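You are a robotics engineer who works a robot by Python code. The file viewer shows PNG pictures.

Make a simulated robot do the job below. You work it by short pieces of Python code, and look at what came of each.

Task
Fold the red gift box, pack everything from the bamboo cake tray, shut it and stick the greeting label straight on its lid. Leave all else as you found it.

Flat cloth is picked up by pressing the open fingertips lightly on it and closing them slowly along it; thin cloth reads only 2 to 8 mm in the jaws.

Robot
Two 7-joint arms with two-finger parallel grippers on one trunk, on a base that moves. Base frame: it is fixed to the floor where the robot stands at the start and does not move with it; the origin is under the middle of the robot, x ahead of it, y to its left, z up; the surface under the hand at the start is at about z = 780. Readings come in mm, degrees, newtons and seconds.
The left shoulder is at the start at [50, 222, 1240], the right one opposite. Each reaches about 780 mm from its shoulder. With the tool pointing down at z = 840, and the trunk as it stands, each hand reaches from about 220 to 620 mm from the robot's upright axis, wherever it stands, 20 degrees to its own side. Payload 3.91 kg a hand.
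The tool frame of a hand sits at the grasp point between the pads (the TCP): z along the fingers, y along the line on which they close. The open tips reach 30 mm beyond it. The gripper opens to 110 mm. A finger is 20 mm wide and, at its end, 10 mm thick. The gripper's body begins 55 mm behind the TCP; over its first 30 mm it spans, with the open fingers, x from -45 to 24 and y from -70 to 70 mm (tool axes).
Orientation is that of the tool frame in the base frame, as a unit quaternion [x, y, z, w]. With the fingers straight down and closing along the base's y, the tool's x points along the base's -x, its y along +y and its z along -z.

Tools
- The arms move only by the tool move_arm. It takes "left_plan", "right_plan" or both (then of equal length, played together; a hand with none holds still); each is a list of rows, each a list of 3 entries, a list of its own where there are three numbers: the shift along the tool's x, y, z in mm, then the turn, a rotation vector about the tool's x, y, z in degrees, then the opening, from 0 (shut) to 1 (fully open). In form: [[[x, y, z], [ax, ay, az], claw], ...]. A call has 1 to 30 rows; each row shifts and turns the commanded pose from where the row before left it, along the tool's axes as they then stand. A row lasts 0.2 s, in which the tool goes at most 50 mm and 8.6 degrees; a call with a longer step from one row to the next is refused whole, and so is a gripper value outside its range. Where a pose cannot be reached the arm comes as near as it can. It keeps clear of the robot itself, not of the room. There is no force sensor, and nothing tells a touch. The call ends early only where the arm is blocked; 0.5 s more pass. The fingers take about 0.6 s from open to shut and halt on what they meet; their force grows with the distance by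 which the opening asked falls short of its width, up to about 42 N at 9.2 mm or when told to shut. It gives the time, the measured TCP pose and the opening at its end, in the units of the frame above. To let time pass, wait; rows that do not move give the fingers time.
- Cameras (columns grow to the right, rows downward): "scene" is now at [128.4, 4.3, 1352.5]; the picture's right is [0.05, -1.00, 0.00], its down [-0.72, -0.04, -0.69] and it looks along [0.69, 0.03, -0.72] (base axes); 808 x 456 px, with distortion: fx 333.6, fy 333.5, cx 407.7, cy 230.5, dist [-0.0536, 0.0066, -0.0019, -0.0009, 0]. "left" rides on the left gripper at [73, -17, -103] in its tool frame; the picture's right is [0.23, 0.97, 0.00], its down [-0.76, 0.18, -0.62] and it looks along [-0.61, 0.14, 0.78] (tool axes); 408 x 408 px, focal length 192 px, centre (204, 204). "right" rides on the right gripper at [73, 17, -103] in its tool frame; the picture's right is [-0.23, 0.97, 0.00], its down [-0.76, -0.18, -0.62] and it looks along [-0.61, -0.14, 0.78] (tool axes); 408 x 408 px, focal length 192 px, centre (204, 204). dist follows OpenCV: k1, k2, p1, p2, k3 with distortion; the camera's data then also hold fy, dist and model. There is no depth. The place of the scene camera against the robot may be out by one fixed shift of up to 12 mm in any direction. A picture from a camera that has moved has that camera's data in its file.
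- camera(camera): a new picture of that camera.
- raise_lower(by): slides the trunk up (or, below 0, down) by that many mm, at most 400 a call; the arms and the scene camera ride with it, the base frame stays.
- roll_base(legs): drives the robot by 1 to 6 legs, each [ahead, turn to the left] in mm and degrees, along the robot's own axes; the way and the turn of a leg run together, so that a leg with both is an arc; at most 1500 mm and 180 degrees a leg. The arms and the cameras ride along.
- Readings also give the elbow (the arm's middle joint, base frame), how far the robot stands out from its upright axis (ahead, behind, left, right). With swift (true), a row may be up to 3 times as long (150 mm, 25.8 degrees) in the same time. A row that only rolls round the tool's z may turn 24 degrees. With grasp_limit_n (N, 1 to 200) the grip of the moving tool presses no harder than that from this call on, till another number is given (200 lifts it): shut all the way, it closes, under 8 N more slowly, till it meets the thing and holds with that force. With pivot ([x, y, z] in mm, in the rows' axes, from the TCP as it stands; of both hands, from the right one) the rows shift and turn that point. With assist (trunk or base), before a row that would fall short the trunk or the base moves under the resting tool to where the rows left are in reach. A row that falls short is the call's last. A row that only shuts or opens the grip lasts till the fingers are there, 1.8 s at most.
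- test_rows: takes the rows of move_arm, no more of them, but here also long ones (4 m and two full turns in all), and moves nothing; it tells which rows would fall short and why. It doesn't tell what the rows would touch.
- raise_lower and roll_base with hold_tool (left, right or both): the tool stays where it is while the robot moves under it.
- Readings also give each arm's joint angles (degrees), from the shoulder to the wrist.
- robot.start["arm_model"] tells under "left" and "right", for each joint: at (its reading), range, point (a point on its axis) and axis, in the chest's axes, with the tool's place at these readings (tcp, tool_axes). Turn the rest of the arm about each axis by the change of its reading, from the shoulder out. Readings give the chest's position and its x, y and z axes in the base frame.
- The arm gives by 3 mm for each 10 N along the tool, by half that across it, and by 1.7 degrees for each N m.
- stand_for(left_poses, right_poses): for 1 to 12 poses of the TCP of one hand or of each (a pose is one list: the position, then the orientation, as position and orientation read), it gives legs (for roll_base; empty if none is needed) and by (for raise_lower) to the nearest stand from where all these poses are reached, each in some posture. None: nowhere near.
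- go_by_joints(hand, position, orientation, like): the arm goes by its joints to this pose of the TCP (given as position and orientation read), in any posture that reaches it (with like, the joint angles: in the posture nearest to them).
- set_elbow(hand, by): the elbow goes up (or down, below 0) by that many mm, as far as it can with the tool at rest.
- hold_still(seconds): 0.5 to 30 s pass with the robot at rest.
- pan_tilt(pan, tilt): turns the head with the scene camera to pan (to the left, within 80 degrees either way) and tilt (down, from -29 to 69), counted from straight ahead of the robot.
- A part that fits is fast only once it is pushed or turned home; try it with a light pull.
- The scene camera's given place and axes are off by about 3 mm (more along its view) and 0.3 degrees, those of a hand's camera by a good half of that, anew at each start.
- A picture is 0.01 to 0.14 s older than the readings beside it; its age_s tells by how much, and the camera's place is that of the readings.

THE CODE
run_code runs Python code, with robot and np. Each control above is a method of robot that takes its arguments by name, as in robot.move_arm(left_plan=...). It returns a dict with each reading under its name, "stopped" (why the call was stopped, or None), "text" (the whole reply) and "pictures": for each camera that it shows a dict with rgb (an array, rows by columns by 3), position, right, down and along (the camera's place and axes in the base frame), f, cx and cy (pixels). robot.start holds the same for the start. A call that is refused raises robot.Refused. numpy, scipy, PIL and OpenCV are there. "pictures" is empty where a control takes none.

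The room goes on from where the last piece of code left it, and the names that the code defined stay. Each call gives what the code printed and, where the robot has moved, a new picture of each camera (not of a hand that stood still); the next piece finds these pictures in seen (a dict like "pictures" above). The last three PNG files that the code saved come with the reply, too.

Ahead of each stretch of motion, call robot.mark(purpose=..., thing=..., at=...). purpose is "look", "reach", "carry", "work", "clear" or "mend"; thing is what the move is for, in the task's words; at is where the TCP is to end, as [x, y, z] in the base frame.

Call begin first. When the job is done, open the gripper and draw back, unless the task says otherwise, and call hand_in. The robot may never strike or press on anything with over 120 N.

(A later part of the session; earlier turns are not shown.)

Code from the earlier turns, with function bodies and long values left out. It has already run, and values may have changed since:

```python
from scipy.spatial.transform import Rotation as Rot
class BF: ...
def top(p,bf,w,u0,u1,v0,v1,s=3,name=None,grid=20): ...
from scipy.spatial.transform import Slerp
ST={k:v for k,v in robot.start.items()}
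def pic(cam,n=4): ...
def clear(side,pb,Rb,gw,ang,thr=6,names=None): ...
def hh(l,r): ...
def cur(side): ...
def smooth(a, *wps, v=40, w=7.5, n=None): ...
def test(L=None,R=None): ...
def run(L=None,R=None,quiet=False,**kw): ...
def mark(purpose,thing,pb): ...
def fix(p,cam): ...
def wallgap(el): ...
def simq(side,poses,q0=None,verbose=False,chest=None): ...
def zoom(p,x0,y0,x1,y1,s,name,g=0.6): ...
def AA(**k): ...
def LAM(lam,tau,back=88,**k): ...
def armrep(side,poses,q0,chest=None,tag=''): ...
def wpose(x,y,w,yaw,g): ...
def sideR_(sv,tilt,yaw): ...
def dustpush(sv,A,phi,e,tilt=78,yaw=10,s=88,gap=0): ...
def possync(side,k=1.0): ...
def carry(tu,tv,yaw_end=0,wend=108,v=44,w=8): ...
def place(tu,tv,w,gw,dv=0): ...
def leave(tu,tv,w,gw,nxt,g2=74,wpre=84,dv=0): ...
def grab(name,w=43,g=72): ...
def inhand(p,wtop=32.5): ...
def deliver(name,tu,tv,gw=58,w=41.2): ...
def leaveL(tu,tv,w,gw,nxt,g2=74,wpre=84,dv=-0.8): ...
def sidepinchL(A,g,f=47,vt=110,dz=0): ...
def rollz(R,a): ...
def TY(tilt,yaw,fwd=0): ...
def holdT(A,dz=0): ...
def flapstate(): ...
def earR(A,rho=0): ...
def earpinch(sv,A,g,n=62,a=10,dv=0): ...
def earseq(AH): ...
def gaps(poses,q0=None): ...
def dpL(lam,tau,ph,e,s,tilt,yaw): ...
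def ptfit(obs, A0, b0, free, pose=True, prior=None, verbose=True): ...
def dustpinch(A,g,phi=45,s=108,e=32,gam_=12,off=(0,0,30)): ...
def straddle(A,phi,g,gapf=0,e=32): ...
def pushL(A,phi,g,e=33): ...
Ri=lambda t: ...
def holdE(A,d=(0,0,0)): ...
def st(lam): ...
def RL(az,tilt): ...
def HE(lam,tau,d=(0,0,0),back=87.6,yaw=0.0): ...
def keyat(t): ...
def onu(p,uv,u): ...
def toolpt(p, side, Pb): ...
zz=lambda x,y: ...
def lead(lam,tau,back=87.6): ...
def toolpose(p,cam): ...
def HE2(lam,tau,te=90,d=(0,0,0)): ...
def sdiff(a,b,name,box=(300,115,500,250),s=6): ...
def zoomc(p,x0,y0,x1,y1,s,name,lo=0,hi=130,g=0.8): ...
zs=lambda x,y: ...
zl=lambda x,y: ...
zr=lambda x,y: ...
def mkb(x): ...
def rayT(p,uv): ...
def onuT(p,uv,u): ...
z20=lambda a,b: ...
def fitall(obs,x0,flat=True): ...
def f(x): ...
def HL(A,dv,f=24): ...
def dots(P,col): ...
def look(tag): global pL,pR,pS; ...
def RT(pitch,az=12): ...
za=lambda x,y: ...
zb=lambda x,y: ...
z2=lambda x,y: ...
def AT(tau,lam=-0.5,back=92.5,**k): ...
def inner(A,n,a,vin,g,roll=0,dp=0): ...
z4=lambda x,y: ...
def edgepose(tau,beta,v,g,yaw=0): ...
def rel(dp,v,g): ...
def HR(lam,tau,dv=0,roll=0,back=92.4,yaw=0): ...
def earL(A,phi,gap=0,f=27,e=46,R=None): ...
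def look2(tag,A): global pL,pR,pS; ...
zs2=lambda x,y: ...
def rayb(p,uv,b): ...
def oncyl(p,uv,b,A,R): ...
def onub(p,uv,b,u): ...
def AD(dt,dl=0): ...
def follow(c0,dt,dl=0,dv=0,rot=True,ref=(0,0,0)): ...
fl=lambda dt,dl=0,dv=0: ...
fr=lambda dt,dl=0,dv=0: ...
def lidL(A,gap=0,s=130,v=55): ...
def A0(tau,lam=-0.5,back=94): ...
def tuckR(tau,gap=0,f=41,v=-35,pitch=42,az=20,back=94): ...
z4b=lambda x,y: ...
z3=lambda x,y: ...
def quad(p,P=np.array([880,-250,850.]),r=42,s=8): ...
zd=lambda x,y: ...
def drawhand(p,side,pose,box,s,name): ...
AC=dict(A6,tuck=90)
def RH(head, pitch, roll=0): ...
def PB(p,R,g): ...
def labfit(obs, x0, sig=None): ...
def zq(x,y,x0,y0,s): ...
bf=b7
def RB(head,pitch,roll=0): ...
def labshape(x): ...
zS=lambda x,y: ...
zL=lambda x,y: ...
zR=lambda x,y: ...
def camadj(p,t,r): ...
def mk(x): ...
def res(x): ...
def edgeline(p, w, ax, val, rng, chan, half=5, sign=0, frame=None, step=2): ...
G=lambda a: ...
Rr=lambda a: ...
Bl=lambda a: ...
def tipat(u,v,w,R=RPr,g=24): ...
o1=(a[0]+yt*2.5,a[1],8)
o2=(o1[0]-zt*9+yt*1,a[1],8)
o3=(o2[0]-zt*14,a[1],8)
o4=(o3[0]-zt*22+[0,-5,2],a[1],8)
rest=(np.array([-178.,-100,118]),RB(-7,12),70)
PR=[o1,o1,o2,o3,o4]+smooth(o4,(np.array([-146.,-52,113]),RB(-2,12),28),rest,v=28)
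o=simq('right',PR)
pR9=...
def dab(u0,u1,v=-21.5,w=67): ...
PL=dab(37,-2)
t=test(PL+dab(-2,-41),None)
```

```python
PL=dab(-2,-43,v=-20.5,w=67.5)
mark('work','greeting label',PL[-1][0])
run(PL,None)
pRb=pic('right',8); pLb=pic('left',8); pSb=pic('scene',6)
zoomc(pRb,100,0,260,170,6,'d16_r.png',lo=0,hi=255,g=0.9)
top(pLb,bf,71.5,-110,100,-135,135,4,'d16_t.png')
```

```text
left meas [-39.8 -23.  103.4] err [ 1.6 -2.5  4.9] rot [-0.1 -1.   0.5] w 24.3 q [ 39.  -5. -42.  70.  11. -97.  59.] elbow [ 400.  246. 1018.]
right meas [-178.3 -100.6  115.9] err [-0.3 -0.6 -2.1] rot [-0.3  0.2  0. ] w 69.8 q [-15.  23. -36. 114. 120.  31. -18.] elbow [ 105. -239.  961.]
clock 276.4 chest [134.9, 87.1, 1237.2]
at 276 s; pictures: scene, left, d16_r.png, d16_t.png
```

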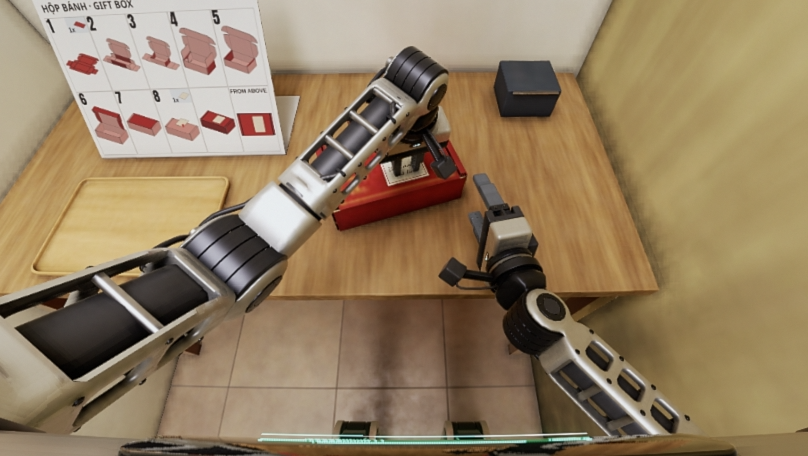

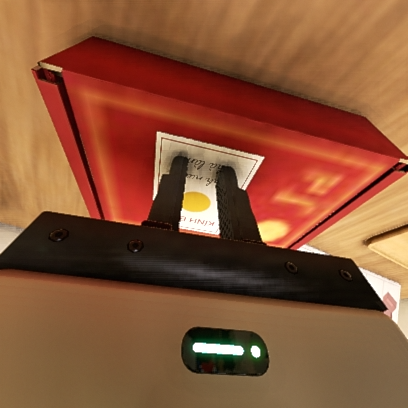

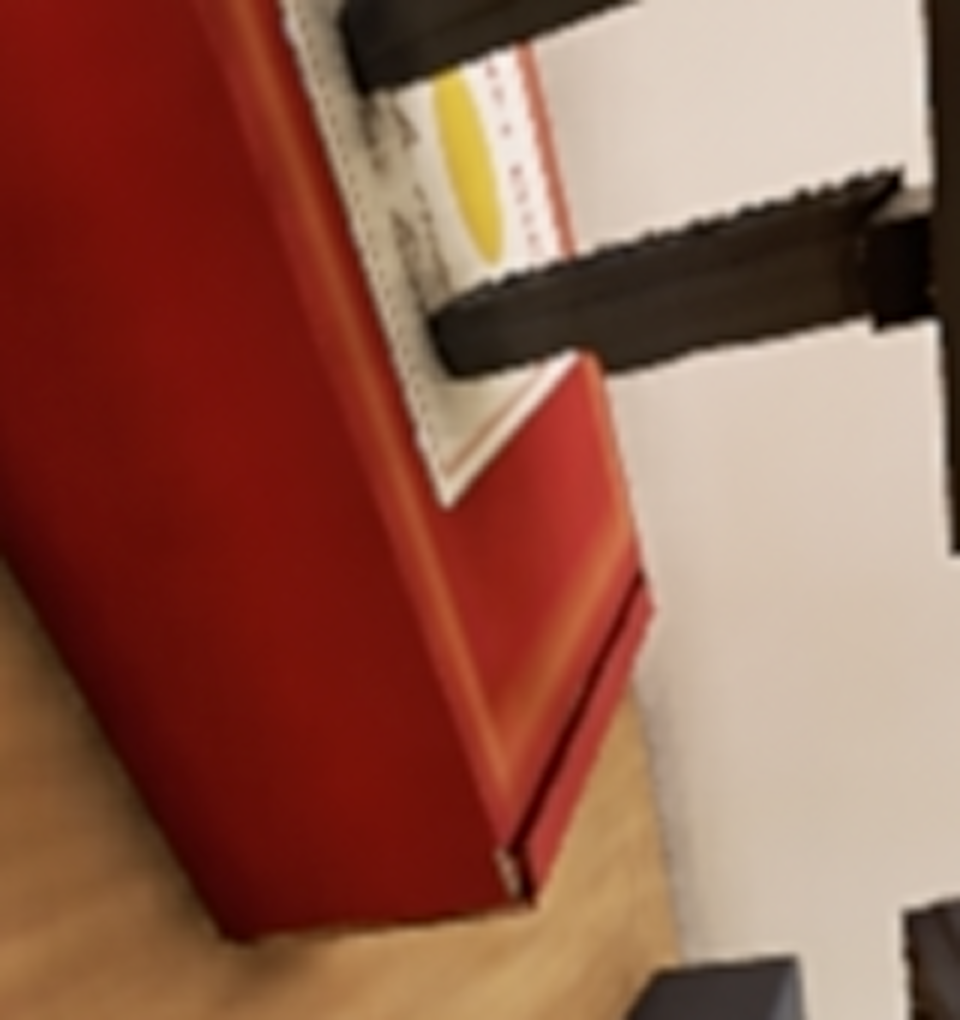

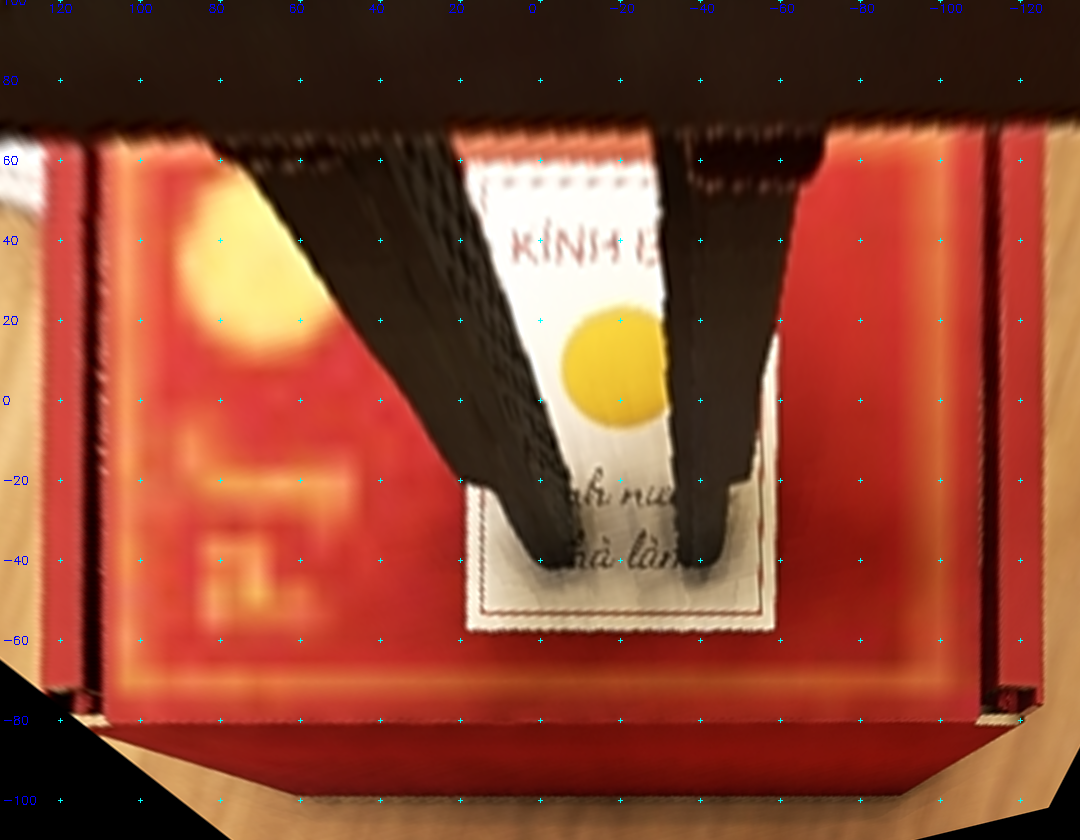

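```python
a=cur('left')
restL=(np.array([-125.,175,185]),RT(66,-22),70)
SL=Slerp([0,1],Rot.concatenate([a[1],restL[1]]))
up=(a[0]+[0,0,12],a[1],24)
PL=[up]+smooth(up,(a[0]+[-8,22,52],SL(0.12),32),(np.array([-90.,100,178]),SL(0.6),55),restL,v=36)
print([hh(p,cur('right'))[0] for p in PL],[clear('left',p[0],p[1],p[2],AC,thr=10) for p in PL])
o=simq('left',PL); t=test(PL,None); print(bf.W(restL[0]),o[-1][3])
if 'every row' in t:
    mark('clear','greeting label',restL[0])
    run(PL,None)
    pRc=pic('right',10); pLc=pic('left',8); pSc=pic('scene',10)
    zoomc(pRc,135,0,215,100,10,'d17_r.png',lo=0,hi=255,g=0.9)
    top(pSc,bf,71,-110,100,-135,135,4,'d17_t.png')
    zoom(pSc,315,95,480,240,6,'d17_s.png',g=1.0)
```

```text
[36.0, 62.9, 79.8, 75.7, 88.5, 115.4, 130.4, 148.8] [[('lid', 'f+1', 8.4), ('lid', 'f-1', 8.4)], [], [], [], [], [], [], []]
left wallgap  maxerr 0.0 qmin [  15.   -5.  -41.   72.   12. -113.   43.] qmax [ 40.  32. -31. 135.  24. -99.  58.] end [  15.   32.  -31.  135.   24. -107.   43.]
test 8 rows: every row is in reach
[509.53256534 226.94998159 965.        ] [296.23823522 445.35864669 991.45004757]
left meas [-124.   173.4  184.5] err [ 1.  -1.6 -0.5] rot [-0.3 -0.8 -0.2] w 69.9 q [  15.   32.  -32.  136.   23. -106.   43.] elbow [298. 446. 991.]
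right meas [-178.  -100.7  115.9] err [ 0.  -0.7 -2.1] rot [-0.3  0.2  0. ] w 69.8 q [-15.  23. -36. 114. 120.  31. -18.] elbow [ 105. -240.  965.]
clock 278.5 chest [136.3, 87.3, 1236.2]
at 278 s; pictures: scene, left, d17_r.png, d17_t.png, d17_s.png
```

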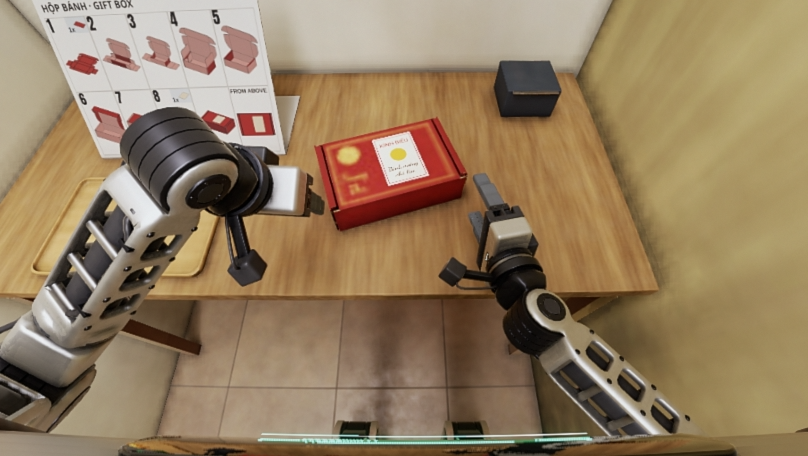

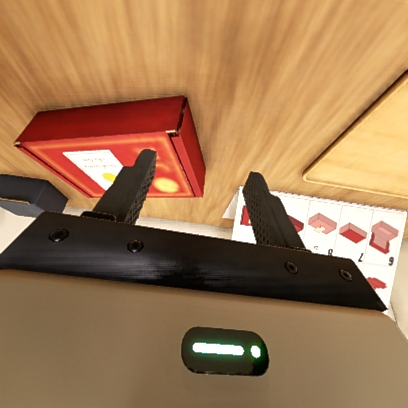

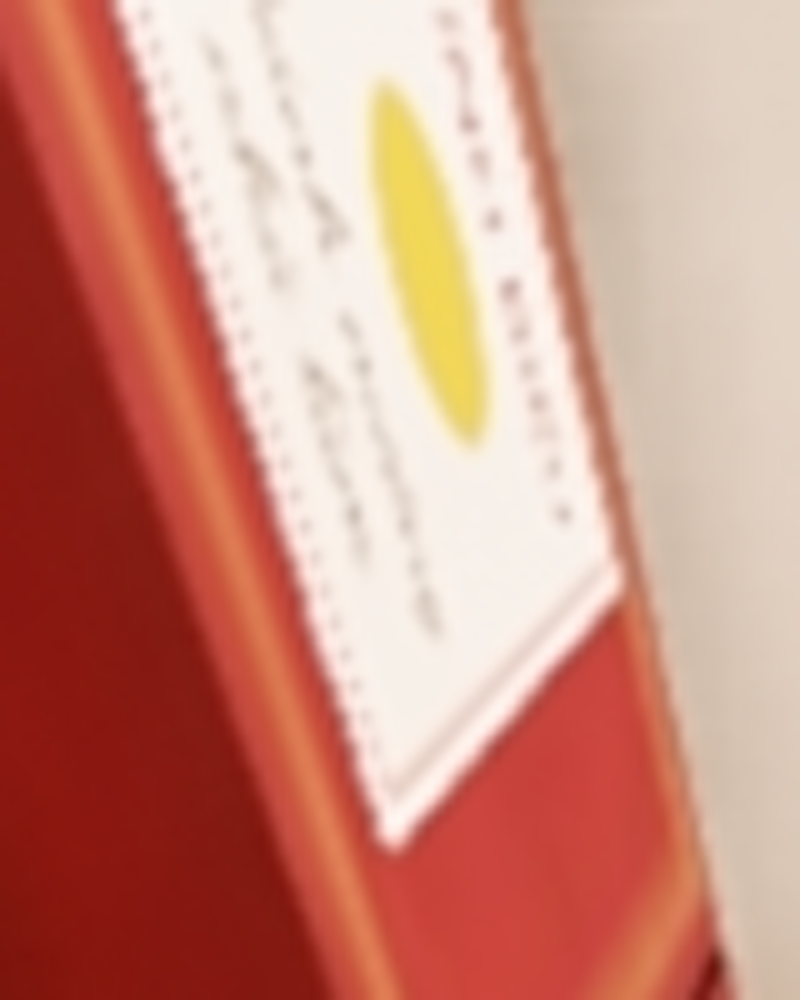

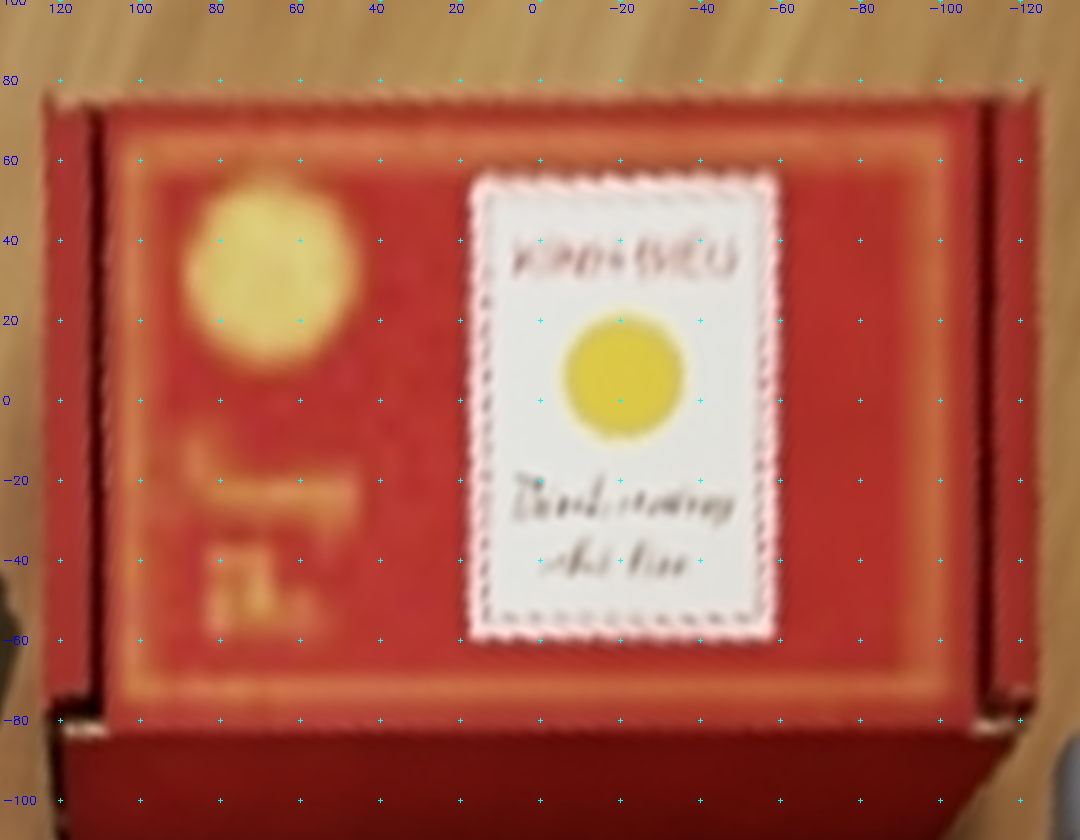

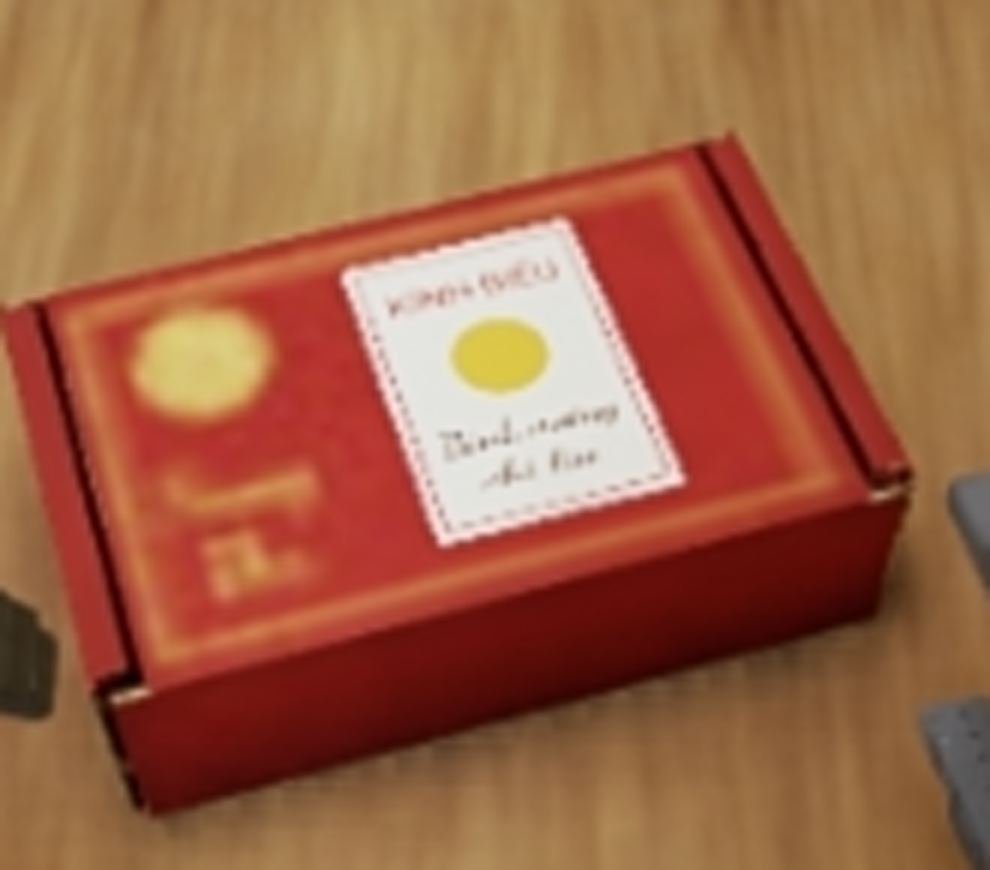

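```python
print('label L/R edges',edgeline(pSc,71,1,17,(-52,50),Bl,sign=-1),edgeline(pSc,71,1,-59.5,(-52,50),Bl,sign=1))
print('label far/near',edgeline(pSc,71,0,56.5,(-53,11),Bl,sign=-1),edgeline(pSc,71,0,-60,(-53,11),Bl,sign=1))
print('lid back/front',edgeline(pSc,71,0,75.5,(-100,100),G,sign=1),edgeline(pSc,71,0,-82.5,(-100,100),Rr,sign=1,half=4))
zoom(pLc,0,80,220,215,5,'d18_l.png',g=0.7)
p0=fix(robot.start['pictures']['scene'],'scene')
W0=BF(0,0,0,780.)
top(p0,W0,0,420,1040,-380,720,1,'d18_a.png',grid=100); top(pSc,W0,0,420,1040,-380,720,1,'d18_b.png',grid=100)
```

```text
label L/R edges (17.4, -0.19, 0.27) (-59.1, -0.37, 0.17)
label far/near (55.8, 0.52, 0.35) (-59.5, -0.21, 0.23)
lid back/front (75.1, 0.28, 0.26) (-82.4, 0.23, 0.15)
at 278 s; pictures: d18_l.png, d18_a.png, d18_b.png
```

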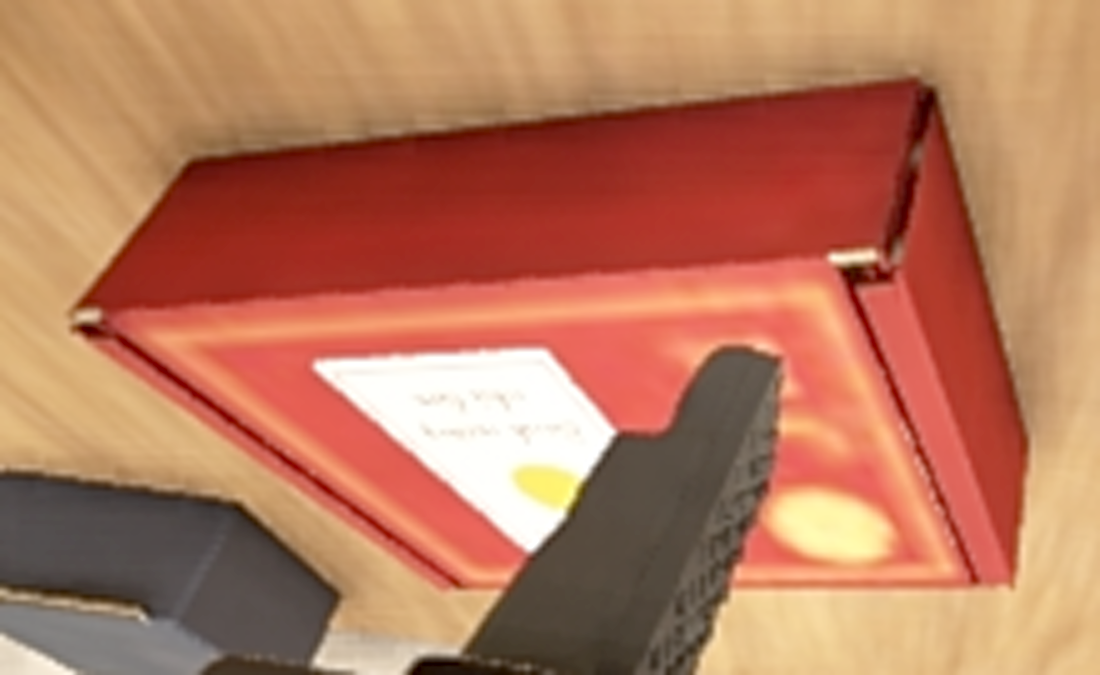

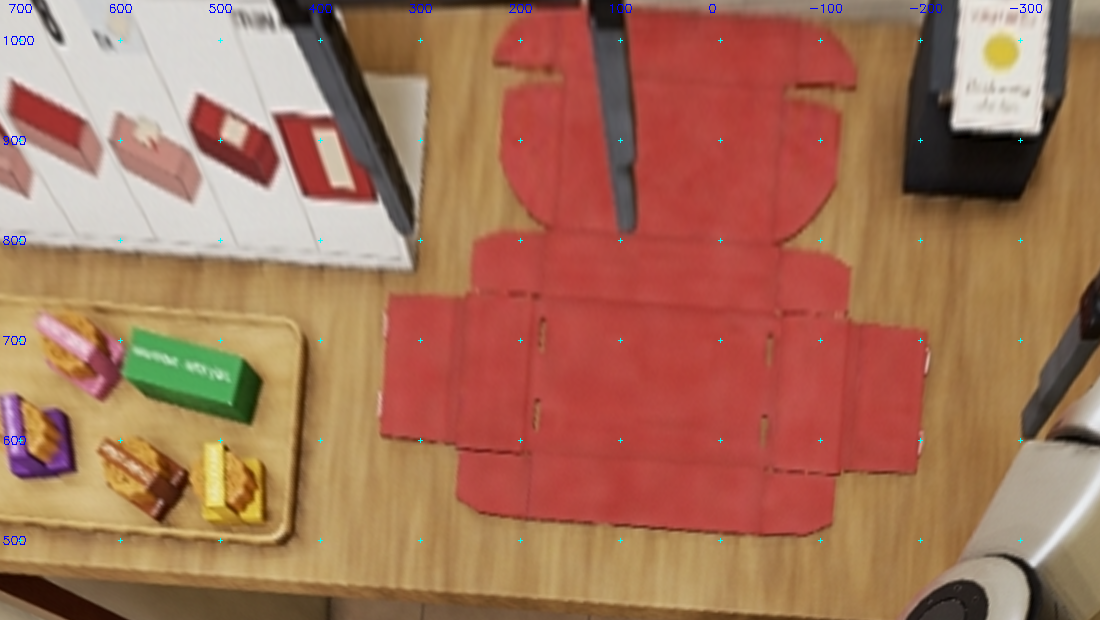

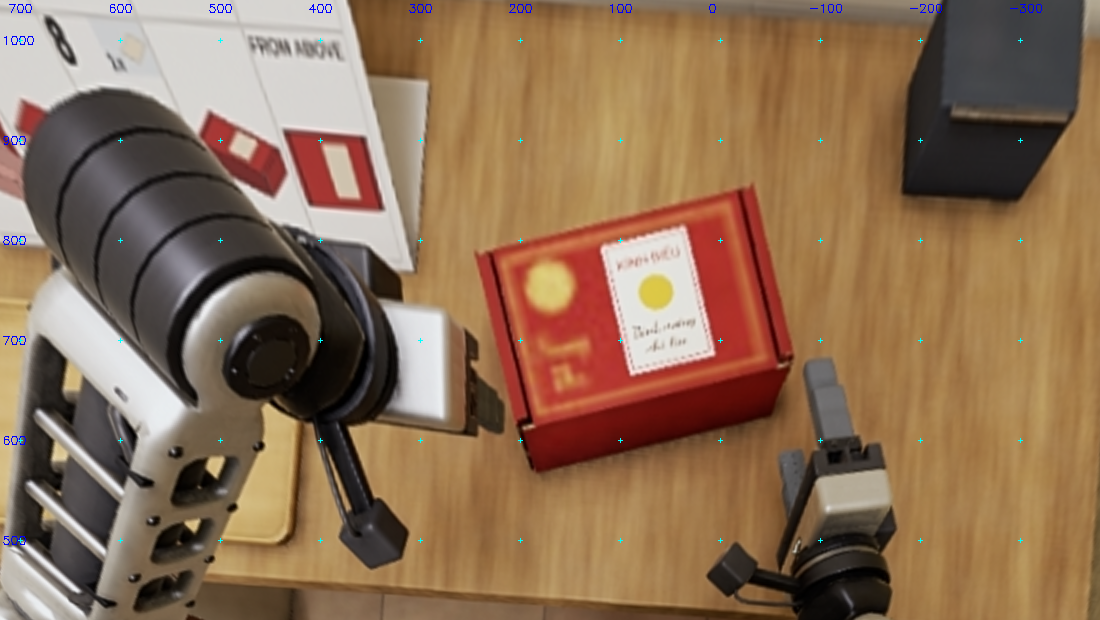

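Request:
hand_in()

```text
Handed in.
```

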